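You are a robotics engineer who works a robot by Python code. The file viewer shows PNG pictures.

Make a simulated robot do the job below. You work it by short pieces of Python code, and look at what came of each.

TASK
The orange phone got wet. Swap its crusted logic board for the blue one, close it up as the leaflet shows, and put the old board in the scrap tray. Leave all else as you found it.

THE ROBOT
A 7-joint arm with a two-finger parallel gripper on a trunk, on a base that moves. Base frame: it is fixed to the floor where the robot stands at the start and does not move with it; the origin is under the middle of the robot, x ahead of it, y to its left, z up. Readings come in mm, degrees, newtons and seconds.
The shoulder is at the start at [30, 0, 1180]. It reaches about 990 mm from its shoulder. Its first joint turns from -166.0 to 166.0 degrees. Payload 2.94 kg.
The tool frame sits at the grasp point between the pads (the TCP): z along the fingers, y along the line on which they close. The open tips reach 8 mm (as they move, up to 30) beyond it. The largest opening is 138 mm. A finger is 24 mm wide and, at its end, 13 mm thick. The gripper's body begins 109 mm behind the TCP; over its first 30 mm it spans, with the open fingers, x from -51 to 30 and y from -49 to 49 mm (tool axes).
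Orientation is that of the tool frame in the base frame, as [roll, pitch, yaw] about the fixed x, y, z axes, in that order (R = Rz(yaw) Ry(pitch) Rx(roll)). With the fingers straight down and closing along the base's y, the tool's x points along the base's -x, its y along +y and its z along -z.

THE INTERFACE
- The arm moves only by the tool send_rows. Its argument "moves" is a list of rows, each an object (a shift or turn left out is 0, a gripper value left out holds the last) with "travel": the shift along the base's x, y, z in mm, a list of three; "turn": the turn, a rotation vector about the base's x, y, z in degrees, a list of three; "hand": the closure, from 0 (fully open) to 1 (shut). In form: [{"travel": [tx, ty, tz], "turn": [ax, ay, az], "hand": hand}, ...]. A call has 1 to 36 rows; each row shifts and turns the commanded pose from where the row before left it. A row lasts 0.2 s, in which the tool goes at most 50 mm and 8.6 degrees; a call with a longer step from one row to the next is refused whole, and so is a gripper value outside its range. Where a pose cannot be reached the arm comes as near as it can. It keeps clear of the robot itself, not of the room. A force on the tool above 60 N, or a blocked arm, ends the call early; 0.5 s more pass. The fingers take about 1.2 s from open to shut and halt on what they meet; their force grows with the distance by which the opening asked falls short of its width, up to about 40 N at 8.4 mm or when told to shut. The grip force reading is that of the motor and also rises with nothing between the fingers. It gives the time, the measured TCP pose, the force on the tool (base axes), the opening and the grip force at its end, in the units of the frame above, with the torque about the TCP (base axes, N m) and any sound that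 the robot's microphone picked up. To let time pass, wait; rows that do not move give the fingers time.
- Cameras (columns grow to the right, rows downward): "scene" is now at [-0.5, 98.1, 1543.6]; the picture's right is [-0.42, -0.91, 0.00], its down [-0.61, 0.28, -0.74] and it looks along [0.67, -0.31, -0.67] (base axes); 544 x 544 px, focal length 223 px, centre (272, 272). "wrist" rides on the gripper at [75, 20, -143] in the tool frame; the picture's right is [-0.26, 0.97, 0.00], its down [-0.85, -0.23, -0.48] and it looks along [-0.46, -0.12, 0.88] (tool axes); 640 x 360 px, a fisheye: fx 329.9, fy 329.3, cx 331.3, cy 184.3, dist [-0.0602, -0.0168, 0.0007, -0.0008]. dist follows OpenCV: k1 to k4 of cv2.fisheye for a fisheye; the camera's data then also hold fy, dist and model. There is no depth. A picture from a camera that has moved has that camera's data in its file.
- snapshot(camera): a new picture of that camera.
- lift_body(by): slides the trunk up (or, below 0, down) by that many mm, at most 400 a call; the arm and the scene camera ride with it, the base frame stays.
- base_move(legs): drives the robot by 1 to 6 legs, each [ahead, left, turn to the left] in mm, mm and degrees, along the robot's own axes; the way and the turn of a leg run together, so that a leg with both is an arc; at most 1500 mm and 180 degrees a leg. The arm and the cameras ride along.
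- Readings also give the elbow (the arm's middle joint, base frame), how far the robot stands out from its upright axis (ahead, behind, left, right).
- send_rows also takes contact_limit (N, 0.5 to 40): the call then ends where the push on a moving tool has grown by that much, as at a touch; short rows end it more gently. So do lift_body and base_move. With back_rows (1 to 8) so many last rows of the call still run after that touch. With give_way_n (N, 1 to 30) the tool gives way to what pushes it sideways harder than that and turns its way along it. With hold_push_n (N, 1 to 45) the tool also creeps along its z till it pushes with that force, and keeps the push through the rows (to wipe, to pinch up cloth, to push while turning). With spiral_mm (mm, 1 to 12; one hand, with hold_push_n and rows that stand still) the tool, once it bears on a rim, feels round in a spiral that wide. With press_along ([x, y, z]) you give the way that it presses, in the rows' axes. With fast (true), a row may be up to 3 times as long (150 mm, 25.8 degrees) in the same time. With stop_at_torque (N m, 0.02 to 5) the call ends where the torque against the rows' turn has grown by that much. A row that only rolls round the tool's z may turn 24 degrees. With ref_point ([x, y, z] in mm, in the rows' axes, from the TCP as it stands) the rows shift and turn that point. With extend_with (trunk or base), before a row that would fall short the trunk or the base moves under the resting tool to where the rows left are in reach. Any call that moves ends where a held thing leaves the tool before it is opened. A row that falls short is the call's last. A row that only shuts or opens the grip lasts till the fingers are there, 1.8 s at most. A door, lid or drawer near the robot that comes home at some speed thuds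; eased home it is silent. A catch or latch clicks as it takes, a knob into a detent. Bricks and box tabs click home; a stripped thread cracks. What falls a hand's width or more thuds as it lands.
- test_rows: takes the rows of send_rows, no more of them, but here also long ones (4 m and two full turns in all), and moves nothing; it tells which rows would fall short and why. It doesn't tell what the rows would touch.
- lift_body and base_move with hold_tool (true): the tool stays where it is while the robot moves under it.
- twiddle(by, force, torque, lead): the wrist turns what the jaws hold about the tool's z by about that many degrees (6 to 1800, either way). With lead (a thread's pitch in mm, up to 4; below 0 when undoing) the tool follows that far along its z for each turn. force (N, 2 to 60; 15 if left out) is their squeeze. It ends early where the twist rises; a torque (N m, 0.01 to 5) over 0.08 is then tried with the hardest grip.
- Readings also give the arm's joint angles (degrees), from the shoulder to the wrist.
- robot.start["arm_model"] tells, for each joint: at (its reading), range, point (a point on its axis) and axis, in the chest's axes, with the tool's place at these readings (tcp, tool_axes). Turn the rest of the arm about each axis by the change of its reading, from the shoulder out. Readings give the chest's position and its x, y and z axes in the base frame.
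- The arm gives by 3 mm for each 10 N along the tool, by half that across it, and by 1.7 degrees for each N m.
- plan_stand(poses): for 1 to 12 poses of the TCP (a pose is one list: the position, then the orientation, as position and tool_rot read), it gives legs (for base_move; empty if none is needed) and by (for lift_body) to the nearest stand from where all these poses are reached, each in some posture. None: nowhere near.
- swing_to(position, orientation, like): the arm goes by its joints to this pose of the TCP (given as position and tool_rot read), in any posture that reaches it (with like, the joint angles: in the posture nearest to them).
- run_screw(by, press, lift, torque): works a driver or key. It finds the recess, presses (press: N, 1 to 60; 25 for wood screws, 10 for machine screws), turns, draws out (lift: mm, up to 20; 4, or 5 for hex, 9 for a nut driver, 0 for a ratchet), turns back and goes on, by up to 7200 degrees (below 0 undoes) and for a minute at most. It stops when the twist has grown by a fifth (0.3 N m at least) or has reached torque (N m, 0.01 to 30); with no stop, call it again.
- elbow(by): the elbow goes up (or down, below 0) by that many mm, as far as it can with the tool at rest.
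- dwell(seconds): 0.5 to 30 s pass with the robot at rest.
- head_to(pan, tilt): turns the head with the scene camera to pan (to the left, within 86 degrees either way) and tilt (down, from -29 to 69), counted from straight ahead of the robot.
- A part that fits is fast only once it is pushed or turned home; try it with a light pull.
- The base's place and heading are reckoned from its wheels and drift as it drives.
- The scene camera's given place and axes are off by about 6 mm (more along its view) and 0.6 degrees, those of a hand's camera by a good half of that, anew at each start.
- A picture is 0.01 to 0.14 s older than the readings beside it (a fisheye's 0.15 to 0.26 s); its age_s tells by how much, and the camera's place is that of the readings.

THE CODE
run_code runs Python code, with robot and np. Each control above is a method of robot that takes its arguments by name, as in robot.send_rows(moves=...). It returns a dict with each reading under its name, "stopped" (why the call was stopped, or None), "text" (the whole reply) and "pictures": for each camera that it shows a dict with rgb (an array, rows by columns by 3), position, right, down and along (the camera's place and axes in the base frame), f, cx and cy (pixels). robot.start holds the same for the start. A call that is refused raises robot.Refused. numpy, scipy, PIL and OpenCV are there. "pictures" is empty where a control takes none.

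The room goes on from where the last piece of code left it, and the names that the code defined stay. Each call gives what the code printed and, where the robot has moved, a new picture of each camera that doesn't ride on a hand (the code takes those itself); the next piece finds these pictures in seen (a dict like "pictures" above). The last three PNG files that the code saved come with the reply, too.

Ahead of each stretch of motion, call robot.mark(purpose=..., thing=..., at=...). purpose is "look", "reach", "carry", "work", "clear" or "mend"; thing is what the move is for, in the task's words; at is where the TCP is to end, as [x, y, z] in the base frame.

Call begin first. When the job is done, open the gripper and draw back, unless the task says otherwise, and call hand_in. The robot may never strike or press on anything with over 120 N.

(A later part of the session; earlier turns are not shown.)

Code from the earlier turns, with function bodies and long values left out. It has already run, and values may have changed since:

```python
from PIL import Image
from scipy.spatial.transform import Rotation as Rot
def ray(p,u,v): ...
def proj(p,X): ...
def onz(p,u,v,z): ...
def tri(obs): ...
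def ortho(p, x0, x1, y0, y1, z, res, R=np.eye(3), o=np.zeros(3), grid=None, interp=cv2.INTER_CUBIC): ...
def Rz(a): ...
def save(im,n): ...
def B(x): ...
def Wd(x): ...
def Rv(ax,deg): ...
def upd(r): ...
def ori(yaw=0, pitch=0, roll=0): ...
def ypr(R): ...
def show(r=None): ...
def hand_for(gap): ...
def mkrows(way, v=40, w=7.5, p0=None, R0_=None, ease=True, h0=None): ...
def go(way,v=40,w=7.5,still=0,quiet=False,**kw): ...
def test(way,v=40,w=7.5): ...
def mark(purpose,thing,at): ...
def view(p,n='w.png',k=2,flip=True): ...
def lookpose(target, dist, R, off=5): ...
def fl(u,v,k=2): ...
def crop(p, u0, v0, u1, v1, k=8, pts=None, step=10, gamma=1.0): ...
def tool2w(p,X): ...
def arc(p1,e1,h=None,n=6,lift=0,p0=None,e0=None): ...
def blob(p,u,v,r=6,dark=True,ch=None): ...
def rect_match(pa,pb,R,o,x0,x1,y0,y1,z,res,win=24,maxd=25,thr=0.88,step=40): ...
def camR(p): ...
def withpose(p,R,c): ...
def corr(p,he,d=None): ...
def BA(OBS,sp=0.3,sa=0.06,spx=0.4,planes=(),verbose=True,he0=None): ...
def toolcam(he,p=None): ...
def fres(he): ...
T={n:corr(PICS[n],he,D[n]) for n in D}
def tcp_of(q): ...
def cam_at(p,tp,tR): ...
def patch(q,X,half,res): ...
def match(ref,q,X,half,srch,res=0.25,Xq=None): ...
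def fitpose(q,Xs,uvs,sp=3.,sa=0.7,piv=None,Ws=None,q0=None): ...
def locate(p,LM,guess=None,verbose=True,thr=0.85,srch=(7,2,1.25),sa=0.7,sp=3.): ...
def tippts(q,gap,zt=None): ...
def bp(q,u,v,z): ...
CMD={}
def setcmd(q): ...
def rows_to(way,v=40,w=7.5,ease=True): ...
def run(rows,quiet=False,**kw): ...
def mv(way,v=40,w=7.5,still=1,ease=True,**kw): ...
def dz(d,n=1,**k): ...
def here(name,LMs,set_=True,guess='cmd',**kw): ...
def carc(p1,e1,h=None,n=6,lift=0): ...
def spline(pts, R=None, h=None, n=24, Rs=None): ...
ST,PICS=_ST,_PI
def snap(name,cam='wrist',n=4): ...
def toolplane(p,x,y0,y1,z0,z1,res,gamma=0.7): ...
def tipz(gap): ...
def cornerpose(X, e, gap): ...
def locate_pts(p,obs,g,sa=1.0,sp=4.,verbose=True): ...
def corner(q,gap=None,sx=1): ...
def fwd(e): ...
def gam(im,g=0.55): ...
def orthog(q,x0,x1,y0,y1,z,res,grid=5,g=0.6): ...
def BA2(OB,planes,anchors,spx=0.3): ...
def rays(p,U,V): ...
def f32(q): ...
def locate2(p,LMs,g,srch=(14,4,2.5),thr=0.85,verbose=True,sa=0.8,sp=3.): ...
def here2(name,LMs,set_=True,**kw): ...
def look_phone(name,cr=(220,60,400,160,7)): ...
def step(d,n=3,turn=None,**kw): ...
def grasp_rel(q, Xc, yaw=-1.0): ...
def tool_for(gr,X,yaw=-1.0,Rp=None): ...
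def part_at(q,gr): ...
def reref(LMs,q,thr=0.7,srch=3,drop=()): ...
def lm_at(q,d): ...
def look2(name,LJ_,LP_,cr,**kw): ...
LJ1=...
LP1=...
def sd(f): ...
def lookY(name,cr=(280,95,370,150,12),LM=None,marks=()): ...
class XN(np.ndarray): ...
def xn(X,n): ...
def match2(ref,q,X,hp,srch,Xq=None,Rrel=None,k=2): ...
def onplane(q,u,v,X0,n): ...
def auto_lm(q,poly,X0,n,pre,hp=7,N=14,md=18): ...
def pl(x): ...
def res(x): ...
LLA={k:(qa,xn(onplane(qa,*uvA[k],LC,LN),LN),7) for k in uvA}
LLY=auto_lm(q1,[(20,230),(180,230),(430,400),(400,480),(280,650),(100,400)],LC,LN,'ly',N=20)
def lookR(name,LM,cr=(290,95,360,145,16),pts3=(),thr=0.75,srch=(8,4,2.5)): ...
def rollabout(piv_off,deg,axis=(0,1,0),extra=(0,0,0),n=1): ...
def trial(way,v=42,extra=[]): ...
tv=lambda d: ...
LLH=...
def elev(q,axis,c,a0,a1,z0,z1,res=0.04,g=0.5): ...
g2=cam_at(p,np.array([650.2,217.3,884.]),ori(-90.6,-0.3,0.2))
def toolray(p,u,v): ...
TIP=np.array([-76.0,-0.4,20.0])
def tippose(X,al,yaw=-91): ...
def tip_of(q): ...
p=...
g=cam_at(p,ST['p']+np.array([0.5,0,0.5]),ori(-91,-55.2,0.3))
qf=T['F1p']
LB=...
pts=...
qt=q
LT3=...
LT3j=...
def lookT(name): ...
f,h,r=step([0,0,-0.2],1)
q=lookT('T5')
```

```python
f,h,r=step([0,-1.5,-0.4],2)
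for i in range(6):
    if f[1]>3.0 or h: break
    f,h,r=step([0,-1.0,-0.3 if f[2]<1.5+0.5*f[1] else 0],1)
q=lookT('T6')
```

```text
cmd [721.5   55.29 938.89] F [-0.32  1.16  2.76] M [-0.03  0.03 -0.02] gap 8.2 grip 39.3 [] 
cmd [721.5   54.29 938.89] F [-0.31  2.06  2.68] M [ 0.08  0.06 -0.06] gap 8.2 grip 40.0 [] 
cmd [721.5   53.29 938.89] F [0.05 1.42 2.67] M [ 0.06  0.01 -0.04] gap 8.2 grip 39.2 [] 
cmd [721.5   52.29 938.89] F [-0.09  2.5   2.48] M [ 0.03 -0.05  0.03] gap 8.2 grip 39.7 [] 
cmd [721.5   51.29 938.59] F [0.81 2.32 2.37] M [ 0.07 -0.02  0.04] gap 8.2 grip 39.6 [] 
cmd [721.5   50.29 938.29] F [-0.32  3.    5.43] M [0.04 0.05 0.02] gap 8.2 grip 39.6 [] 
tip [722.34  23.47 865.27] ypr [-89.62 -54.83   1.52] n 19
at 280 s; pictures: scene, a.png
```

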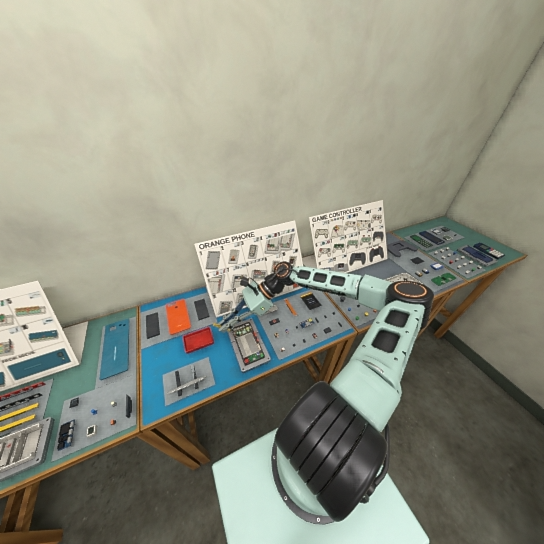

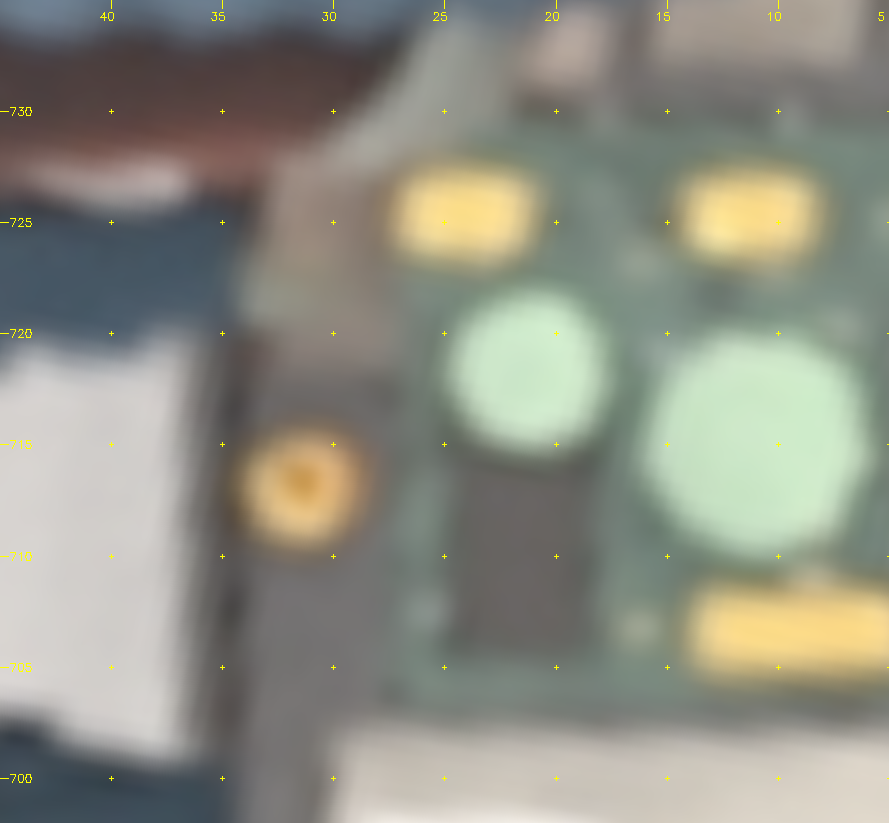

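```python
p=snap('T6b',n=8)
LF={k:LT3[k] for k in ['pin','bay','red','bay2','cam']}
qa_=locate2(PICS['T5'],{**LF,**LT3j},T['T5'],thr=0.75); qb_=locate2(p,{**LF,**LT3j},T['T6'],thr=0.75)
print(tip_of(qa_),tip_of(qb_))
for k in ['c1','c2','s1','s2','s3','sh']:
    ref,X,hp=LT3[k]; m=match2(qa_,qb_,X,hp,4)
    if m: print(k,X.round(1),(bp(qb_,*m[0],X[2])-X).round(2),round(m[1],2))
print(B(qb_['position']))
save(np.hstack([orthog(qa_,695,745,-12,42,864.3,0.085,grid=5,g=0.7),orthog(qb_,695,745,-12,42,864.3,0.085,grid=5,g=0.7)]),'a.png')
s=snap('SC3','scene',n=8); Image.fromarray(s['rgb'][300:380,210:290]).resize((960,960),Image.LANCZOS).save('b.png')
```

```text
true [721.68  56.52 939.07] [-89.63 -54.61   1.6 ] corner [722.3   87.22 931.98] | -read [-2.23 -1.17  2.17] | n 13 med 0.13 bad [] sd [0.17 0.14 0.25]
true [721.9   50.86 938.95] [-89.57 -54.83   1.6 ] corner [722.48  81.59 931.99] | -read [-2.08 -1.78  2.25] | n 13 med 0.12 bad [] sd [0.19 0.14 0.28]
[722.02  28.81 865.53] [722.26  23.44 865.31]
c1 [718.4  20.7 864.6] [-0.32  0.32  0.  ] 0.99
c2 [715.2  10.8 864.6] [-0.2  -0.05  0.  ] 0.99
s1 [725.3  11.2 865. ] [-0.12 -0.05  0.  ] 0.98
s2 [725.3   0.7 865. ] [-0.12 -0.32  0.  ] 0.98
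s3 [706.7   9.1 865. ] [-0.21 -0.19  0.  ] 0.97
sh [720.3   4.  865. ] [-0.16 -0.18  0.  ] 0.99
[ 735.01  -28.55 1077.09]
at 280 s; pictures: a.png, b.png
```

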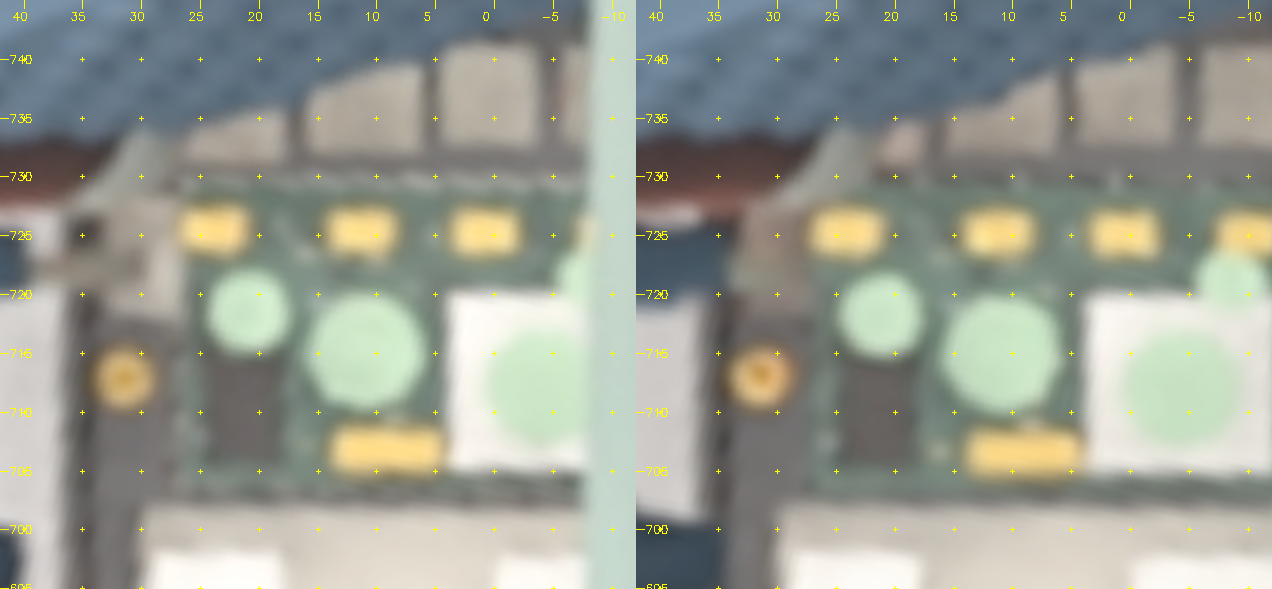

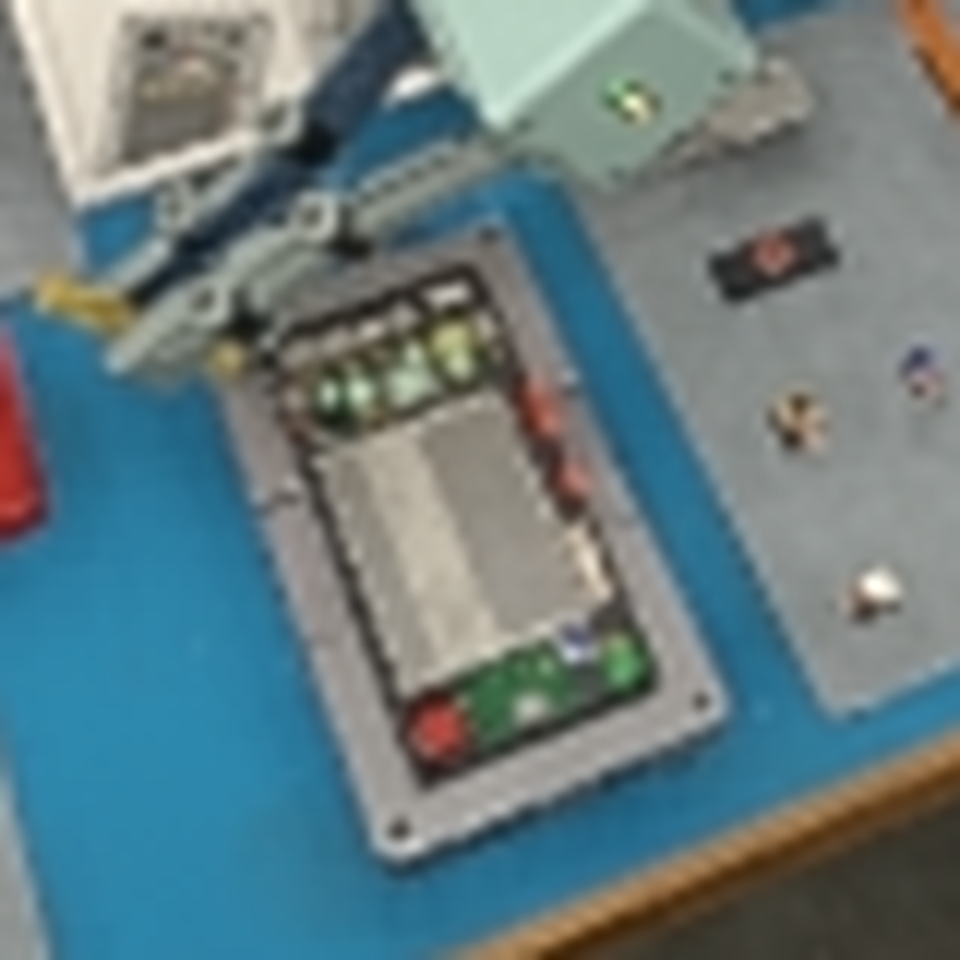

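```python
p=PICS['T3']
g=cam_at(p,p['tp']+np.array([-0.5,0,-0.3]),p['tR'])
q=locate2(p,{**LB,**LLA,**LLY,**LLH},g,thr=0.75,srch=(10,4,2.5)); print(list(q['obs']),tip_of(q))
T['T3n']=q
# tray corners from two views
save(np.hstack([crop(PICS['T3'],310,50,430,170,5,step=20),crop(PICS['T1'],430,90,550,210+40,5*120/160,step=20)[:600]]),'a.png') if False else None
ims=[orthog(q,700,820,95,235,z,0.3,grid=10,g=0.9) for z in(868,872)]
g1=cam_at(PICS['T1'],np.array([653.2,211,908.]),ori(-91,-0.2,0.1))
ims2=[orthog(g1,700,820,95,235,z,0.3,grid=10,g=0.9) for z in(868,872)]
save(np.vstack([np.hstack(ims),np.hstack(ims2)]),'a.png')
```

```text
true [722.63  56.59 945.75] [-91.19 -54.07   1.12] corner [723.83  87.2  938.37] | -read [-0.93 -0.49 -0.05] | n 26 med 0.35 bad ['c1'] sd [0.29 0.32 0.43]
['c2', 'pin', 'bay', 'la0', 'la6', 'la11', 'la13', 'la14', 'la17', 'la21', 'ly0', 'ly1', 'ly2', 'ly7', 'ly11', 'ly12', 'ly14', 'ly15', 'ly16', 'ly18', 'ly19', 'li0', 'li1', 'li2', 'li3'] [722.03  28.2  872.47]
at 280 s; pictures: a.png
```

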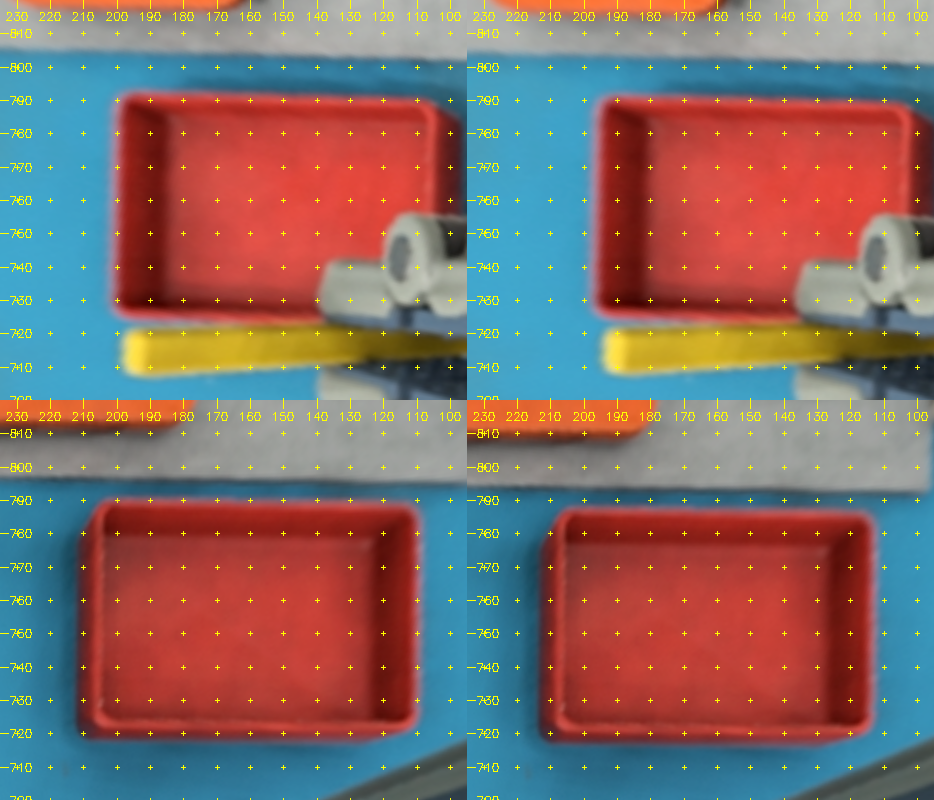

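```python
qn=T['T3n']; qo=T['T3']
def relm(L,qo,qn):
    out={}
    for k,(ref,X,hp) in L.items():
        uv=proj(qo,Wd(X)); out[k]=(qn,bp(qn,*uv,X[2]),hp)
    return out
LT4=relm({**LF,**LT3j},qo,qn); LBd=relm({k:LT3[k] for k in ['c1','c2','s1','s2','s3','sh']},qo,qn)
LTall={**LT4,**{k+'j':v for k,v in LJ1.items()},**{k:LP1[k] for k in ['pinL','usb','vib','jack','sim','b1','b2']},**LLY}
def tipmove(d,dal,n=None,still=2,**kw):
    R0=CMD['R']; X0=CMD['p']+R0@TIP; ax=np.array([np.cos(np.radians(1)),-np.sin(np.radians(1)),0])
    n=n or int(max(2,np.ceil(abs(dal)/3.5),np.ceil(np.linalg.norm(d)/2.5))); way=[]
    for u in np.linspace(0,1,n+1)[1:]:
        R=Rot.from_rotvec(ax*np.radians(dal*u)).as_matrix()@R0; way.append((X0+np.array(d)*u-R@TIP,R))
    rows=[]; lp,lR=CMD['p'],CMD['R']
    for P_,R in way:
        rows.append(dict(travel=list(Wd(P_-lp)),turn=list(Wd(np.degrees(Rot.from_matrix(R@lR.T).as_rotvec()))))); lp,lR=P_,R
    r=run(rows+[{}]*still,quiet=True,**kw); print('F',ST['f'],[l for l in r['text'].split('\n') if l.startswith(('mean','heard','stopped'))],'cmdtip',CMD['p']+CMD['R']@TIP,ypr(CMD['R']))
    return r
def lookT(name,z=866):
    p=snap(name); g=cam_at(p,ST['p']+np.array([-0.7,-0.3,-0.2]),ST['R'])
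    q=locate2(p,LTall,g,thr=0.75,srch=(8,4,2.5)); T[name]=q
    print('tip',tip_of(q),'ypr',ypr(q['true_R']),'n',len(q['obs']))
    pts=[proj(q,Wd(x)) for x in [tip_of(q),np.array([713.3,31,866.6]),np.array([722,33.7,867.3]),np.array([703,26.5,864.2]),np.array([729,26.5,864.2])]]
    save(crop(p,315,230,405,315,11,pts=pts,gamma=0.7),'a.png')
    return q
print(ypr(Rot.from_rotvec(np.radians([10,0,0])).as_matrix()@CMD['R']))
q=locate2(PICS['T6b'],LTall,cam_at(PICS['T6b'],ST['p'],ST['R']),thr=0.75,srch=(8,4,2.5)); print(tip_of(q),CMD['p']+CMD['R']@TIP)
```

```text
[-89.44 -64.67   1.78]
true [723.05  52.15 936.52] [-91.13 -54.29   1.11] corner [724.22  82.79 929.26] | -read [-0.93 -0.5  -0.18] | n 25 med 0.24 bad [] sd [0.17 0.1  0.13]
[722.48  24.04 863.13] [721.87  22.67 864.72]
at 280 s; pictures: none, as the robot has not moved
```

```python
mark('work','old logic board',tippose((719,22,871),5)[0])
r=tipmove([0,-1.1,3.2],-20,still=3)
q=lookT('T7')
```

```text
F [-0.22  0.05  0.  ] ['mean force: [0.13, 0.4, -0.35]'] cmdtip [721.87  21.57 867.92] [-90.   -34.68   1.03]
true [725.18  73.27 924.46] [-91.83 -33.92   0.03] corner [726.03  99.47 906.98] | -read [ 1.3  -0.12 -0.34] | n 26 med 0.56 bad ['red', 'tray', 'tray2', 'gNLj', 'scrj', 'usb'] sd [0.19 0.16 0.14]
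tip [723.13  21.4  865.46] ypr [-91.83 -33.92   0.03] n 20
at 282 s; pictures: scene, a.png
```

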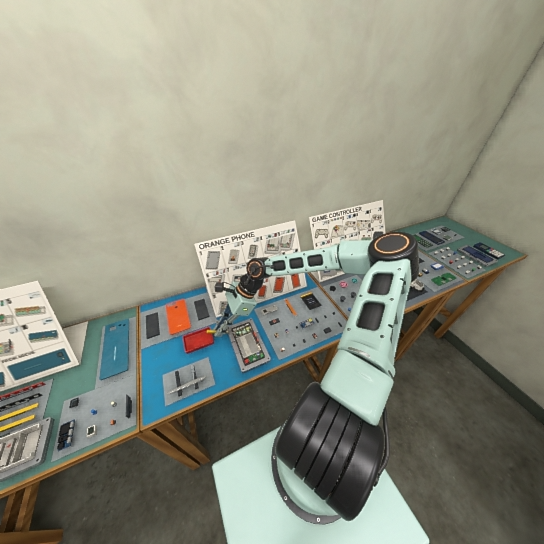

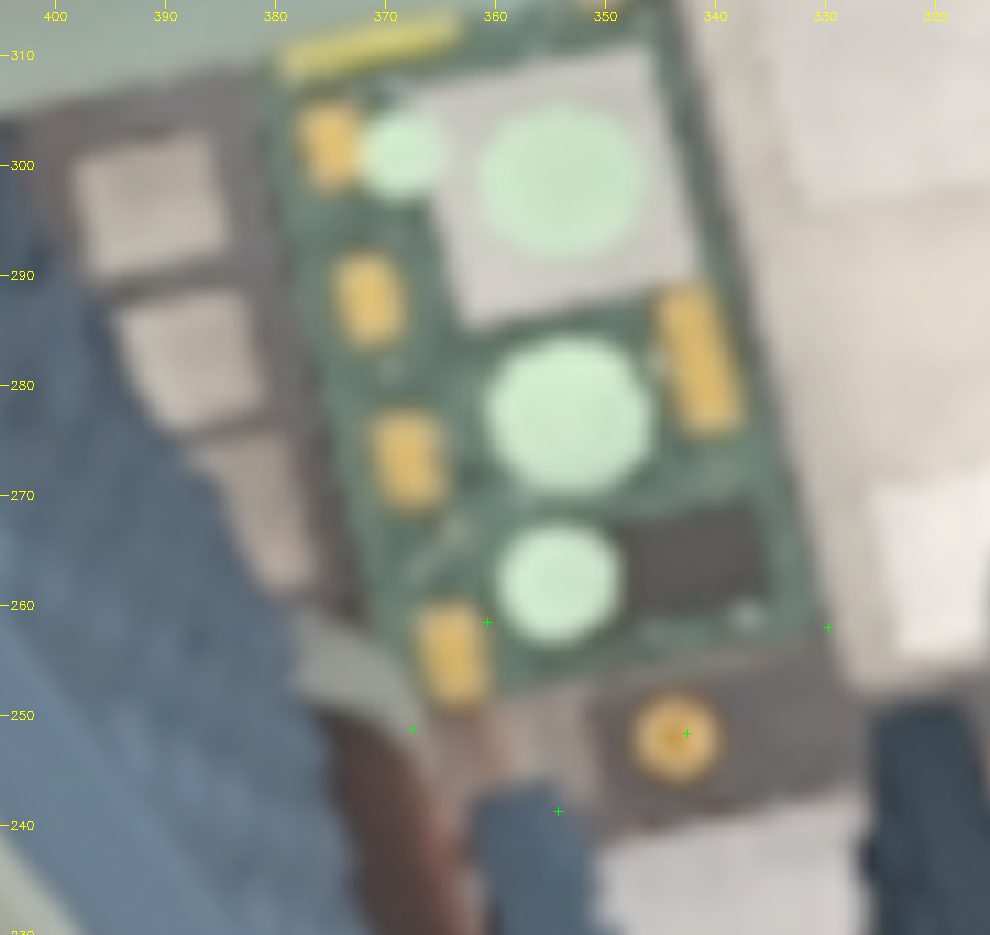

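```python
r=tipmove([-1.0,0,4.0],-15,still=3)
q=lookT('T8')
```

```text
F [ 0.36  0.2  -0.2 ] ['mean force: [0.17, 0.0, -0.55]'] cmdtip [720.87  21.57 871.92] [-90.13 -19.68   0.75]
true [723.58  85.6  914.44] [-91.61 -19.64  -0.1 ] corner [724.12 106.69 891.04] | -read [ 0.85 -1.02  0.84] | n 23 med 0.27 bad ['m1', 'm2', 'm3'] sd [0.23 0.15 0.22]
tip [721.33  20.78 870.06] ypr [-91.61 -19.64  -0.1 ] n 20
at 283 s; pictures: scene, a.png
```

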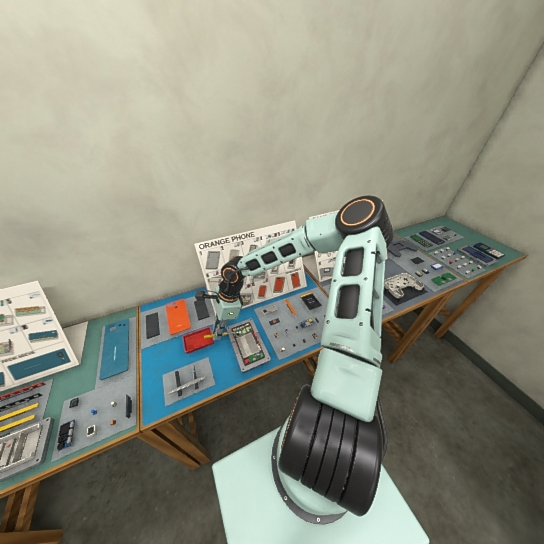

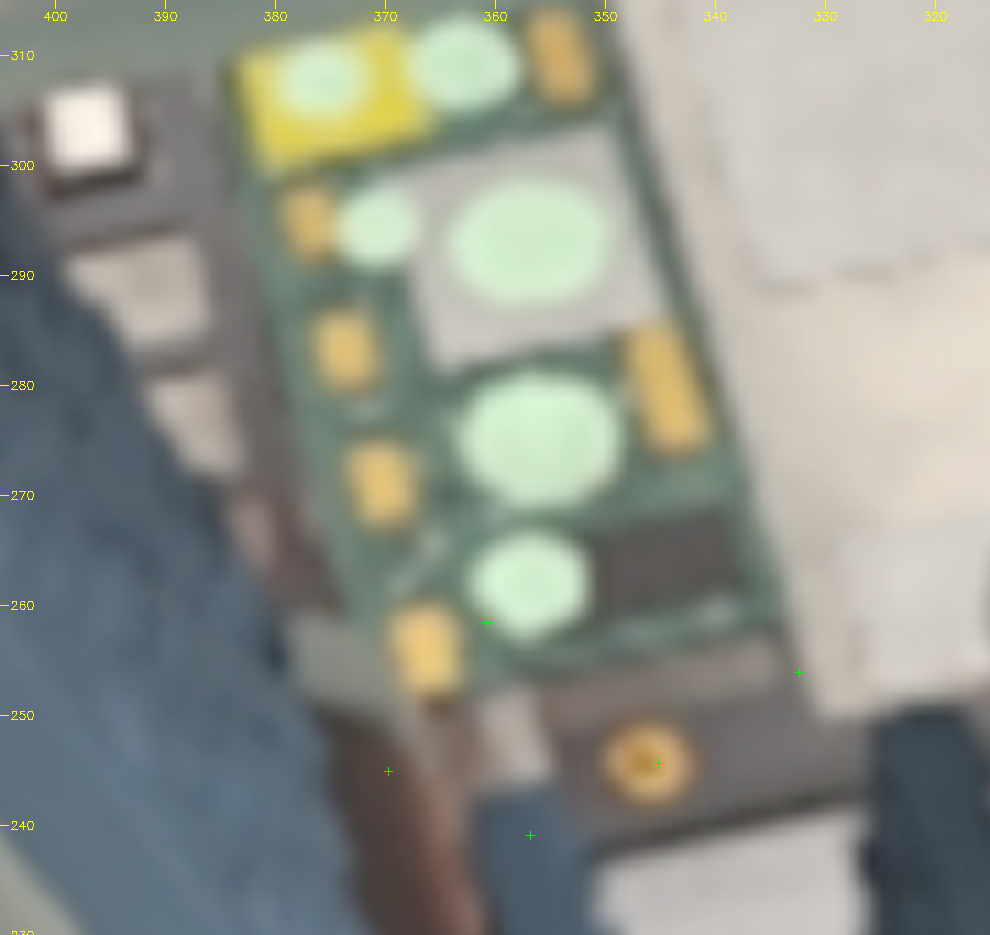

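```python
r=tipmove([-1.0,0,5.2],-14.5,still=0)
r=tipmove([-0.8,-6,0],0,n=4,still=0,contact_limit=2.5)
if not r['stopped']: r=tipmove([-0.8,-9,-2.5],0,n=5,still=0,contact_limit=2.5)
run([{},{},{}],quiet=True)
q=lookT('T9')
```

```text
F [ 0.32 -0.85 -0.2 ] [] cmdtip [719.87  21.57 877.12] [-90.18  -5.18   0.53]
F [-0.1   0.39 -0.7 ] [] cmdtip [719.07  15.57 877.12] [-90.18  -5.18   0.53]
F [ 0.03 -0.1   0.5 ] [] cmdtip [718.27   6.57 874.62] [-90.18  -5.18   0.53]
true [720.64  79.73 899.36] [-91.49  -5.8    0.11] corner [721.08  94.61 871.58] | -read [ 0.3  -0.58  0.86] | n 24 med 0.36 bad [] sd [0.21 0.11 0.2 ]
tip [718.36   6.18 871.77] ypr [-91.49  -5.8    0.11] n 24
at 288 s; pictures: scene, a.png
```

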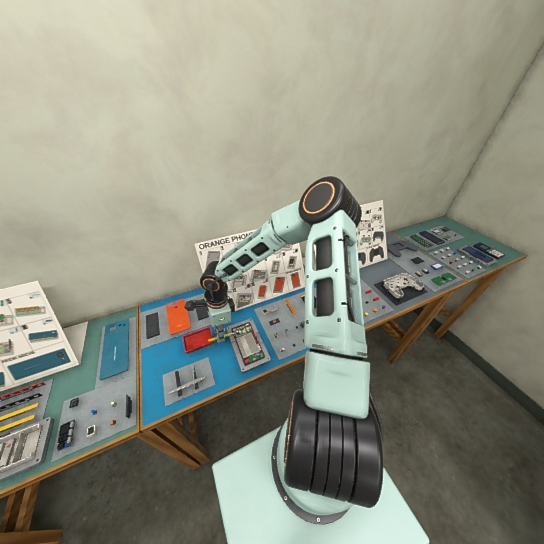

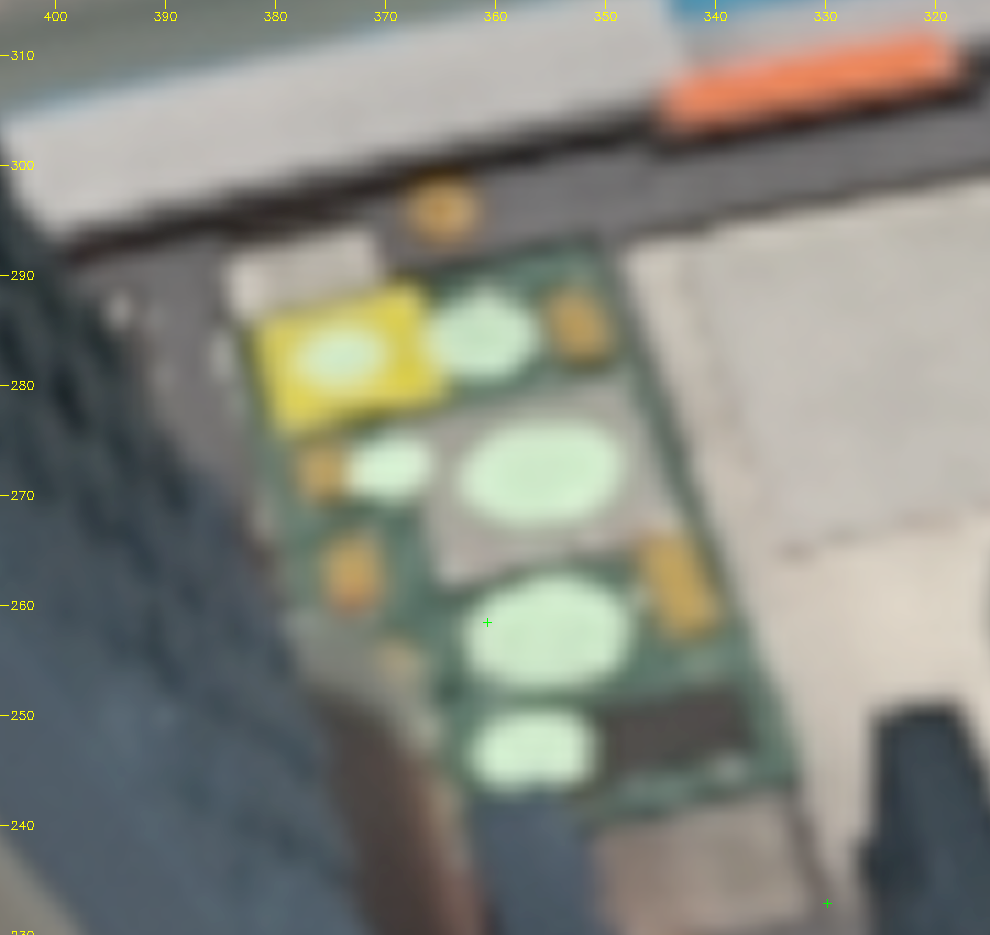

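```python
r=tipmove([0.2,12,-1.2],0,n=8,still=3)
q=lookT('T10')
```

```text
F [-0.05  0.19  0.5 ] ['mean force: [0.29, -0.56, 0.02]'] cmdtip [718.47  18.57 873.42] [-90.18  -5.18   0.53]
true [722.78  91.54 898.9 ] [-91.58  -5.67  -0.  ] corner [723.18 106.35 871.1 ] | -read [1.51 0.03 1.8 ] | n 21 med 0.26 bad ['m1', 'm3'] sd [0.28 0.13 0.2 ]
tip [720.35  17.93 871.49] ypr [-91.58  -5.67  -0.  ] n 19
at 290 s; pictures: scene, a.png
```

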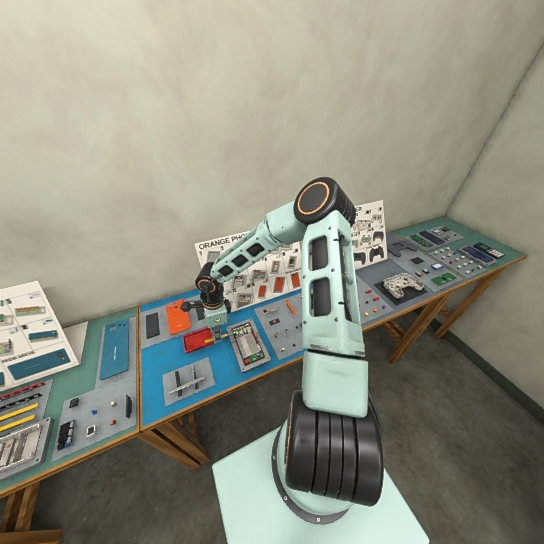

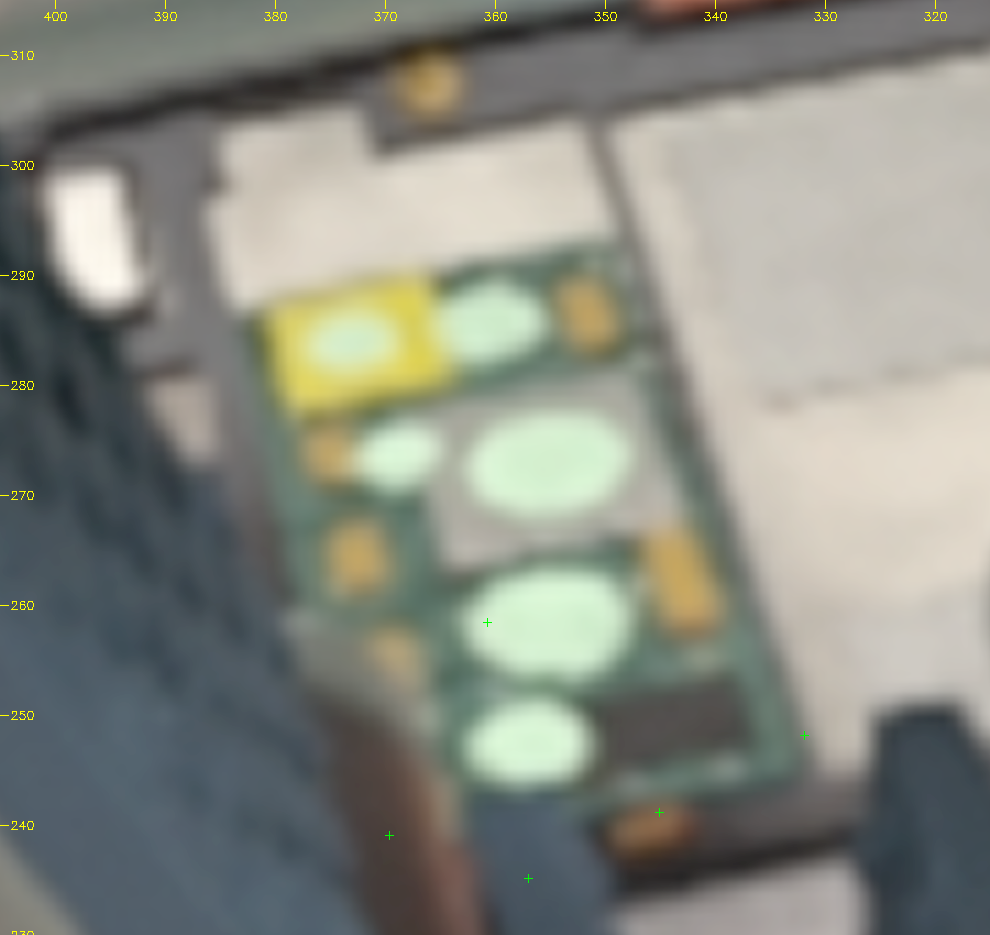

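```python
r=tipmove([0,2,-0.3],0,n=2,still=0)
r=tipmove([0,0,-3.4],3.5,n=3,still=0)
r=tipmove([0.4,24,1.9],0,n=5,still=3)
q=lookT('T11')
save(crop(PICS['T11'],305,230,415,330,9,gamma=0.7),'b.png')
```

```text
F [-0.12  0.07 -0.6 ] [] cmdtip [718.47  20.57 873.12] [-90.18  -5.18   0.53]
F [0.24 0.27 0.1 ] [] cmdtip [718.47  20.57 869.72] [-90.17  -8.68   0.58]
F [ 0.68 -0.65 -1.1 ] ['mean force: [0.4, 0.34, -0.36]'] cmdtip [718.87  44.57 871.62] [-90.17  -8.68   0.58]
true [723.84 116.17 899.47] [-91.93  -8.31   0.3 ] corner [724.54 132.24 872.37] | -read [ 0.83 -2.13 -2.33] | n 18 med 0.14 bad ['bay', 'cam', 'm3', 'gFLij'] sd [0.22 0.18 0.19]
tip [721.11  43.91 868.69] ypr [-91.93  -8.31   0.3 ] n 14
at 294 s; pictures: scene, a.png, b.png
```

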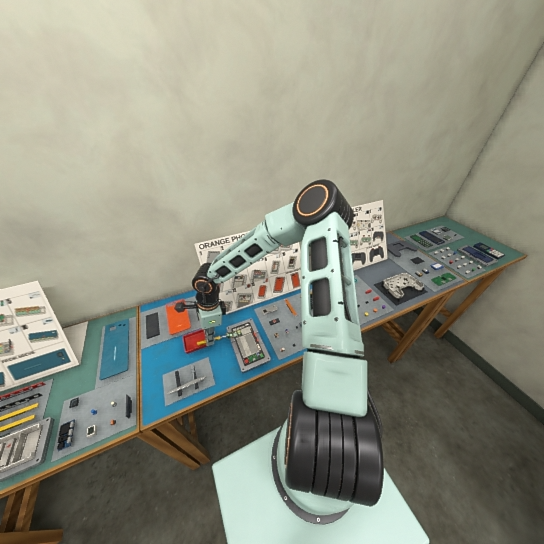

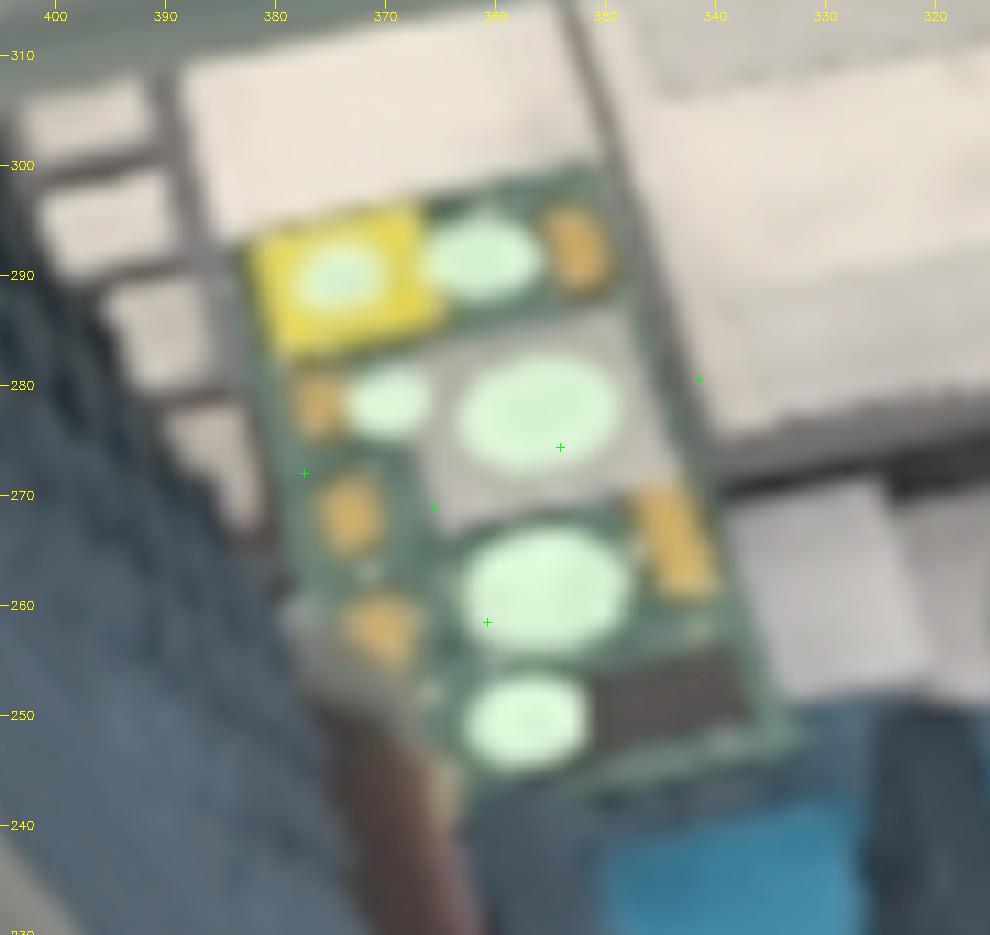

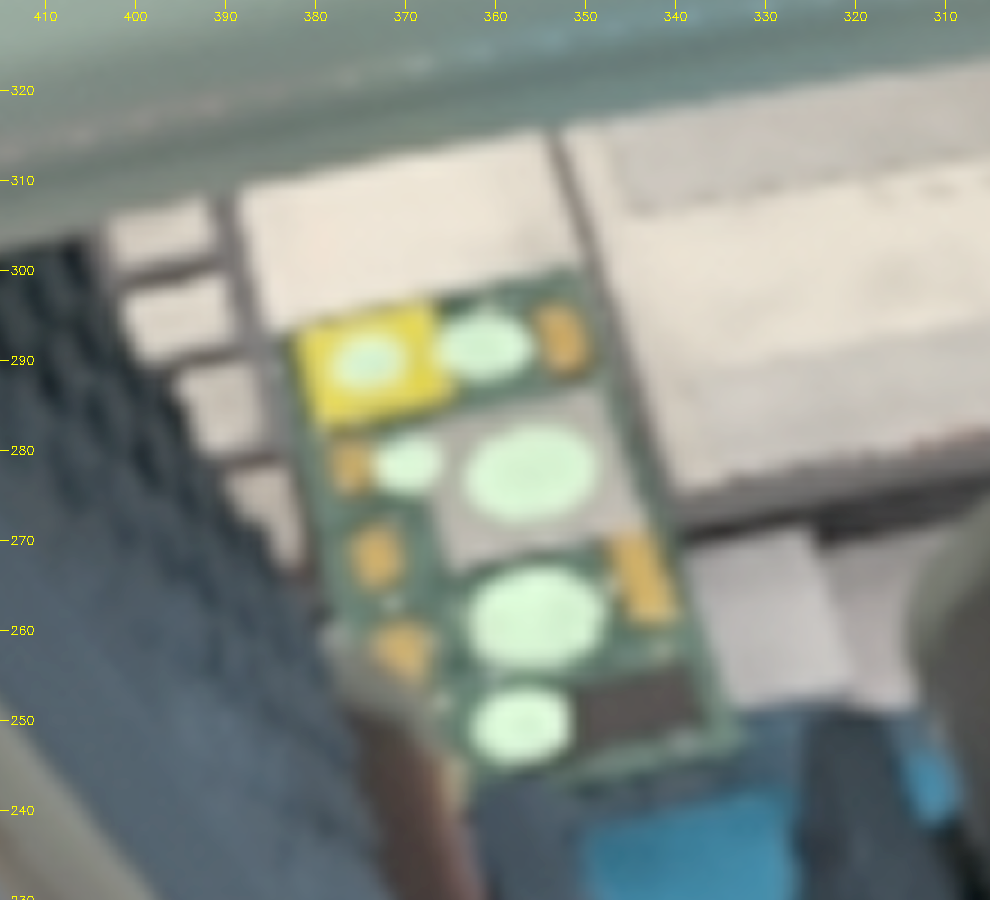

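```python
print([bp(q,u,v,864.2).round(1).tolist() for u,v in[(351,300.3),(383.5,293.5)]])
for z in (870,871,872,873): print(z,[bp(q,u,v,z).round(1).tolist() for u,v in[(332.3,247),(350,243.7)]])
print('wall',[bp(q,u,v,z).round(1).tolist() for u,v,z in[(330,275,867.3),(330,272.5,867.3),(330,270.7,863.65),(328,252,863.65)]])
```

```text
[[704.7, 6.5, 864.2], [729.0, 5.7, 864.2]]
870 [[706.0, 58.4, 870.0], [717.5, 57.7, 870.0]]
871 [[706.2, 59.0, 871.0], [717.6, 58.2, 871.0]]
872 [[706.4, 59.6, 872.0], [717.8, 58.8, 872.0]]
873 [[706.6, 60.1, 873.0], [717.9, 59.4, 873.0]]
wall [[697.4, 35.5, 867.3], [698.1, 37.6, 867.3], [697.7, 36.7, 863.6], [700.9, 51.8, 863.6]]
at 294 s; pictures: none, as the robot has not moved
```

```python
r=tipmove([0,-4.5,0],0,n=3,still=0)
r=tipmove([0,0,-3.2],0.7,n=5,still=3,contact_limit=2)
if r['stopped']: run([{},{}],quiet=True)
q=lookT('T12')
```

```text
F [-0.27  0.24  0.6 ] [] cmdtip [718.87  40.07 871.62] [-90.17  -8.68   0.58]
F [-0.61  0.36 -0.1 ] ['mean force: [-0.17, 0.34, 0.2]'] cmdtip [718.87  40.07 868.42] [-90.17  -9.38   0.59]
true [723.53 111.4  897.04] [-91.86  -8.93   0.25] corner [724.19 127.76 870.12] | -read [ 1.14 -0.54 -0.66] | n 17 med 0.15 bad ['cam', 'm3', 'gFLij'] sd [0.23 0.17 0.17]
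tip [720.87  39.47 865.49] ypr [-91.86  -8.93   0.25] n 14
at 296 s; pictures: scene, a.png
```

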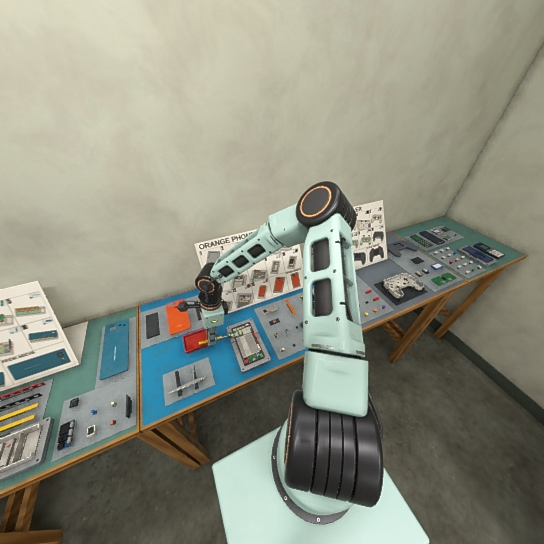

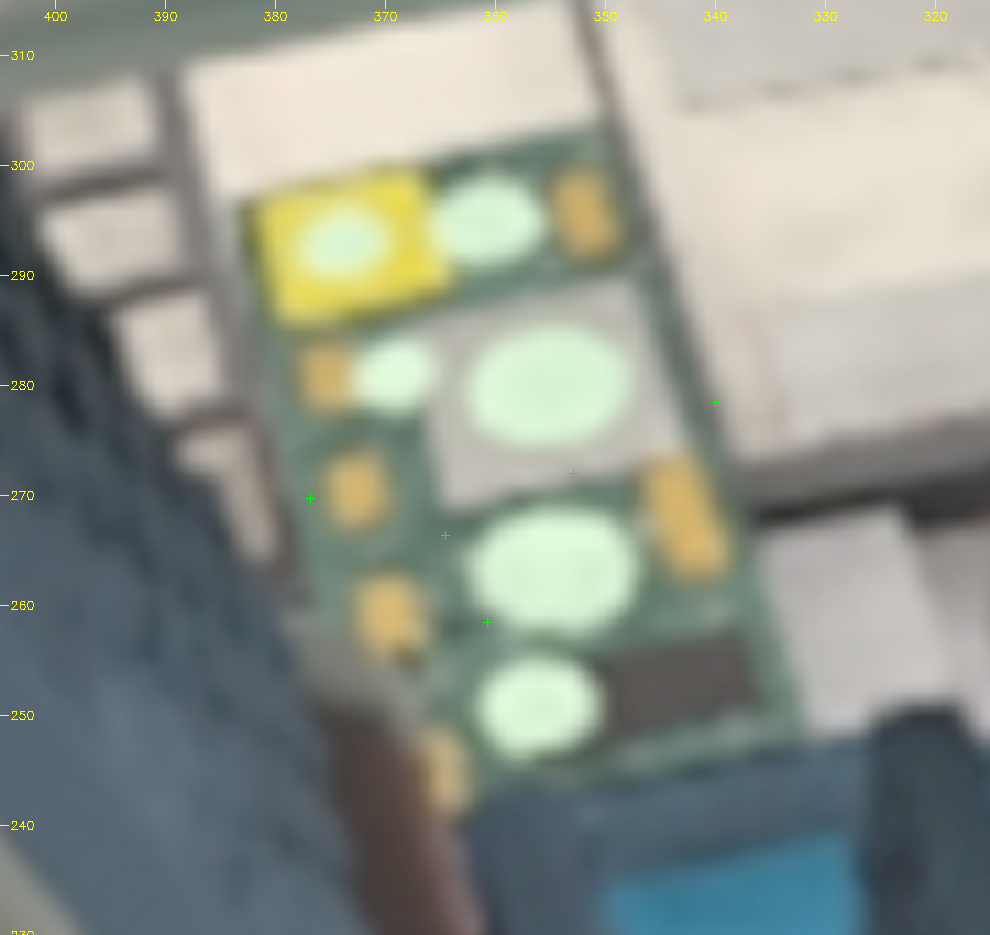

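```python
mark('clear','old logic board',CMD['p']+[0,20,2])
r=tipmove([0.2,9,1.0],0,n=3,still=3)
q=lookT('T13')
print([bp(q,u,v,864.2).round(1).tolist() for u,v in[(351,300.3)]])
for nm in ['T12','T13']:
    qq=T[nm]; X=np.array([720.,12,865.5]); 
ims=[orthog(T[nm],695,745,-10,65,866.5,0.12,grid=10,g=0.7) for nm in ['T12','T13']]; save(np.vstack(ims),'a.png')
```

```text
F [ 0.59 -0.67 -0.3 ] ['mean force: [-0.55, 0.39, -0.57]'] cmdtip [719.07  49.07 869.42] [-90.17  -9.38   0.59]
true [723.67 120.77 897.41] [-91.9   -8.85   0.19] corner [724.31 137.1  870.47] | -read [ 0.81 -0.48 -1.39] | n 15 med 0.17 bad ['cam', 'm3', 'gFLij'] sd [0.29 0.21 0.21]
tip [720.95  48.8  865.95] ypr [-91.9   -8.85   0.19] n 12
[[705.1, 13.9, 864.2]]
at 298 s; pictures: scene, a.png
```

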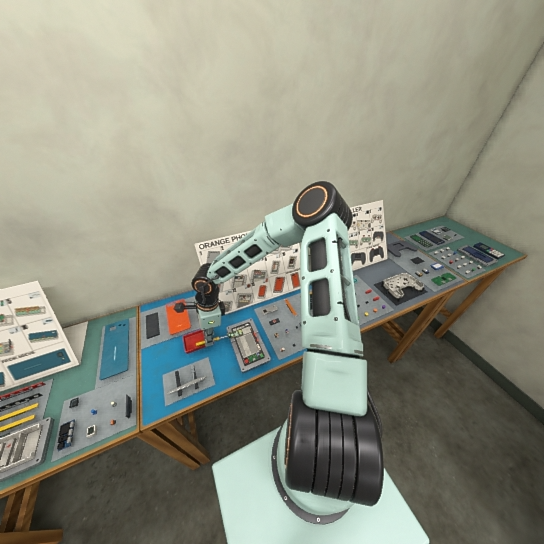

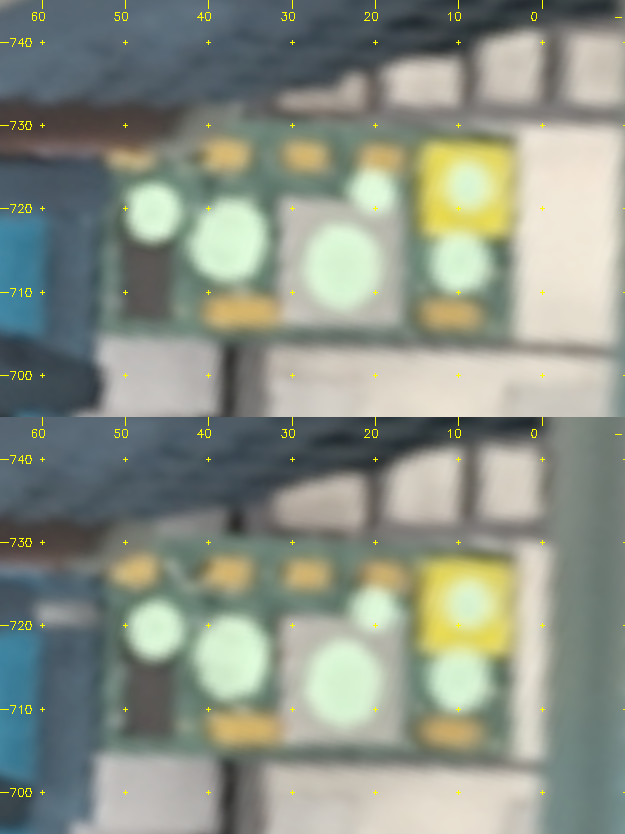

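```python
setcmd(q)
g2['true_p'],g2['true_R']=tcp_of(g2); g2['true_p']=np.array(g2['true_p'])
LRK=lm_at(g2,{'m1':((344,14),850.8,8),'m2':((184,69),850.8,8),'b1':((353,97),858,7),'b2':((220,133),858,7),'tw':((229,73),864,7),'tr1':((466,266),864.5,9),'tr2':((545,124),864.5,9),'tr3':((452,136),864.5,9),'rs':((577,226),858.8,7),'cv':((573,154),860,8),'m3':((543,253),850.8,7),'b3':((251,205),858,7)})
mark('carry','pry tool',g2['true_p'])
tgt=g2['true_p']+[0,0,10]
p0=CMD['p'].copy(); way=[(p0+[0.2,13,2.0],None,None)]
CMD['p']=p0+[0.2,13,2.0]
way+=spline([p0+[0,30,28],tgt+[0,0,25],tgt+[0,0,4]],R=ypr(g2['true_R']))+[(tgt,g2['true_R'],None)]
CMD['p']=p0
mv(way,v=30,still=3)
p=snap('T14'); q=locate2(p,LRK,cam_at(p,ST['p'],ST['R']),thr=0.75,srch=(8,4,2.5)); T['T14']=q
print(q['true_p']-g2['true_p'],ypr(g2['true_R']))
save(np.hstack([crop(p,280,60,380,270,4,step=20),crop(PICS['T2'],280,60,380,270,4,step=20)]),'a.png')
```

```text
t 299.5 p [648.18 217.52 893.6 ] ypr [-89.5  -1.5   0.2] F [ 0.1  -0.39 -1.1 ] M [-0.02 -0.01 -0.01] gap 8.2 grip 39.9 stop None
    ['mean force: [-0.01, 0.26, -0.41]', "joints allow a turn about the tool's z of: [220.0, -170.0]"]
    cmd [650.2 217.3 894. ] [-90.6  -0.3   0.2] est [648.99 217.04 892.21]
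true [647.61 217.01 893.72] [-89.76  -1.37   0.04] corner [647.57 229.71 864.88] | -read [-0.58 -0.51  0.12] | n 12 med 0.12 bad [] sd [0.15 0.12 0.19]
[-2.59 -0.29  9.72] [-90.6  -0.3   0.2]
at 300 s; pictures: scene, a.png
```

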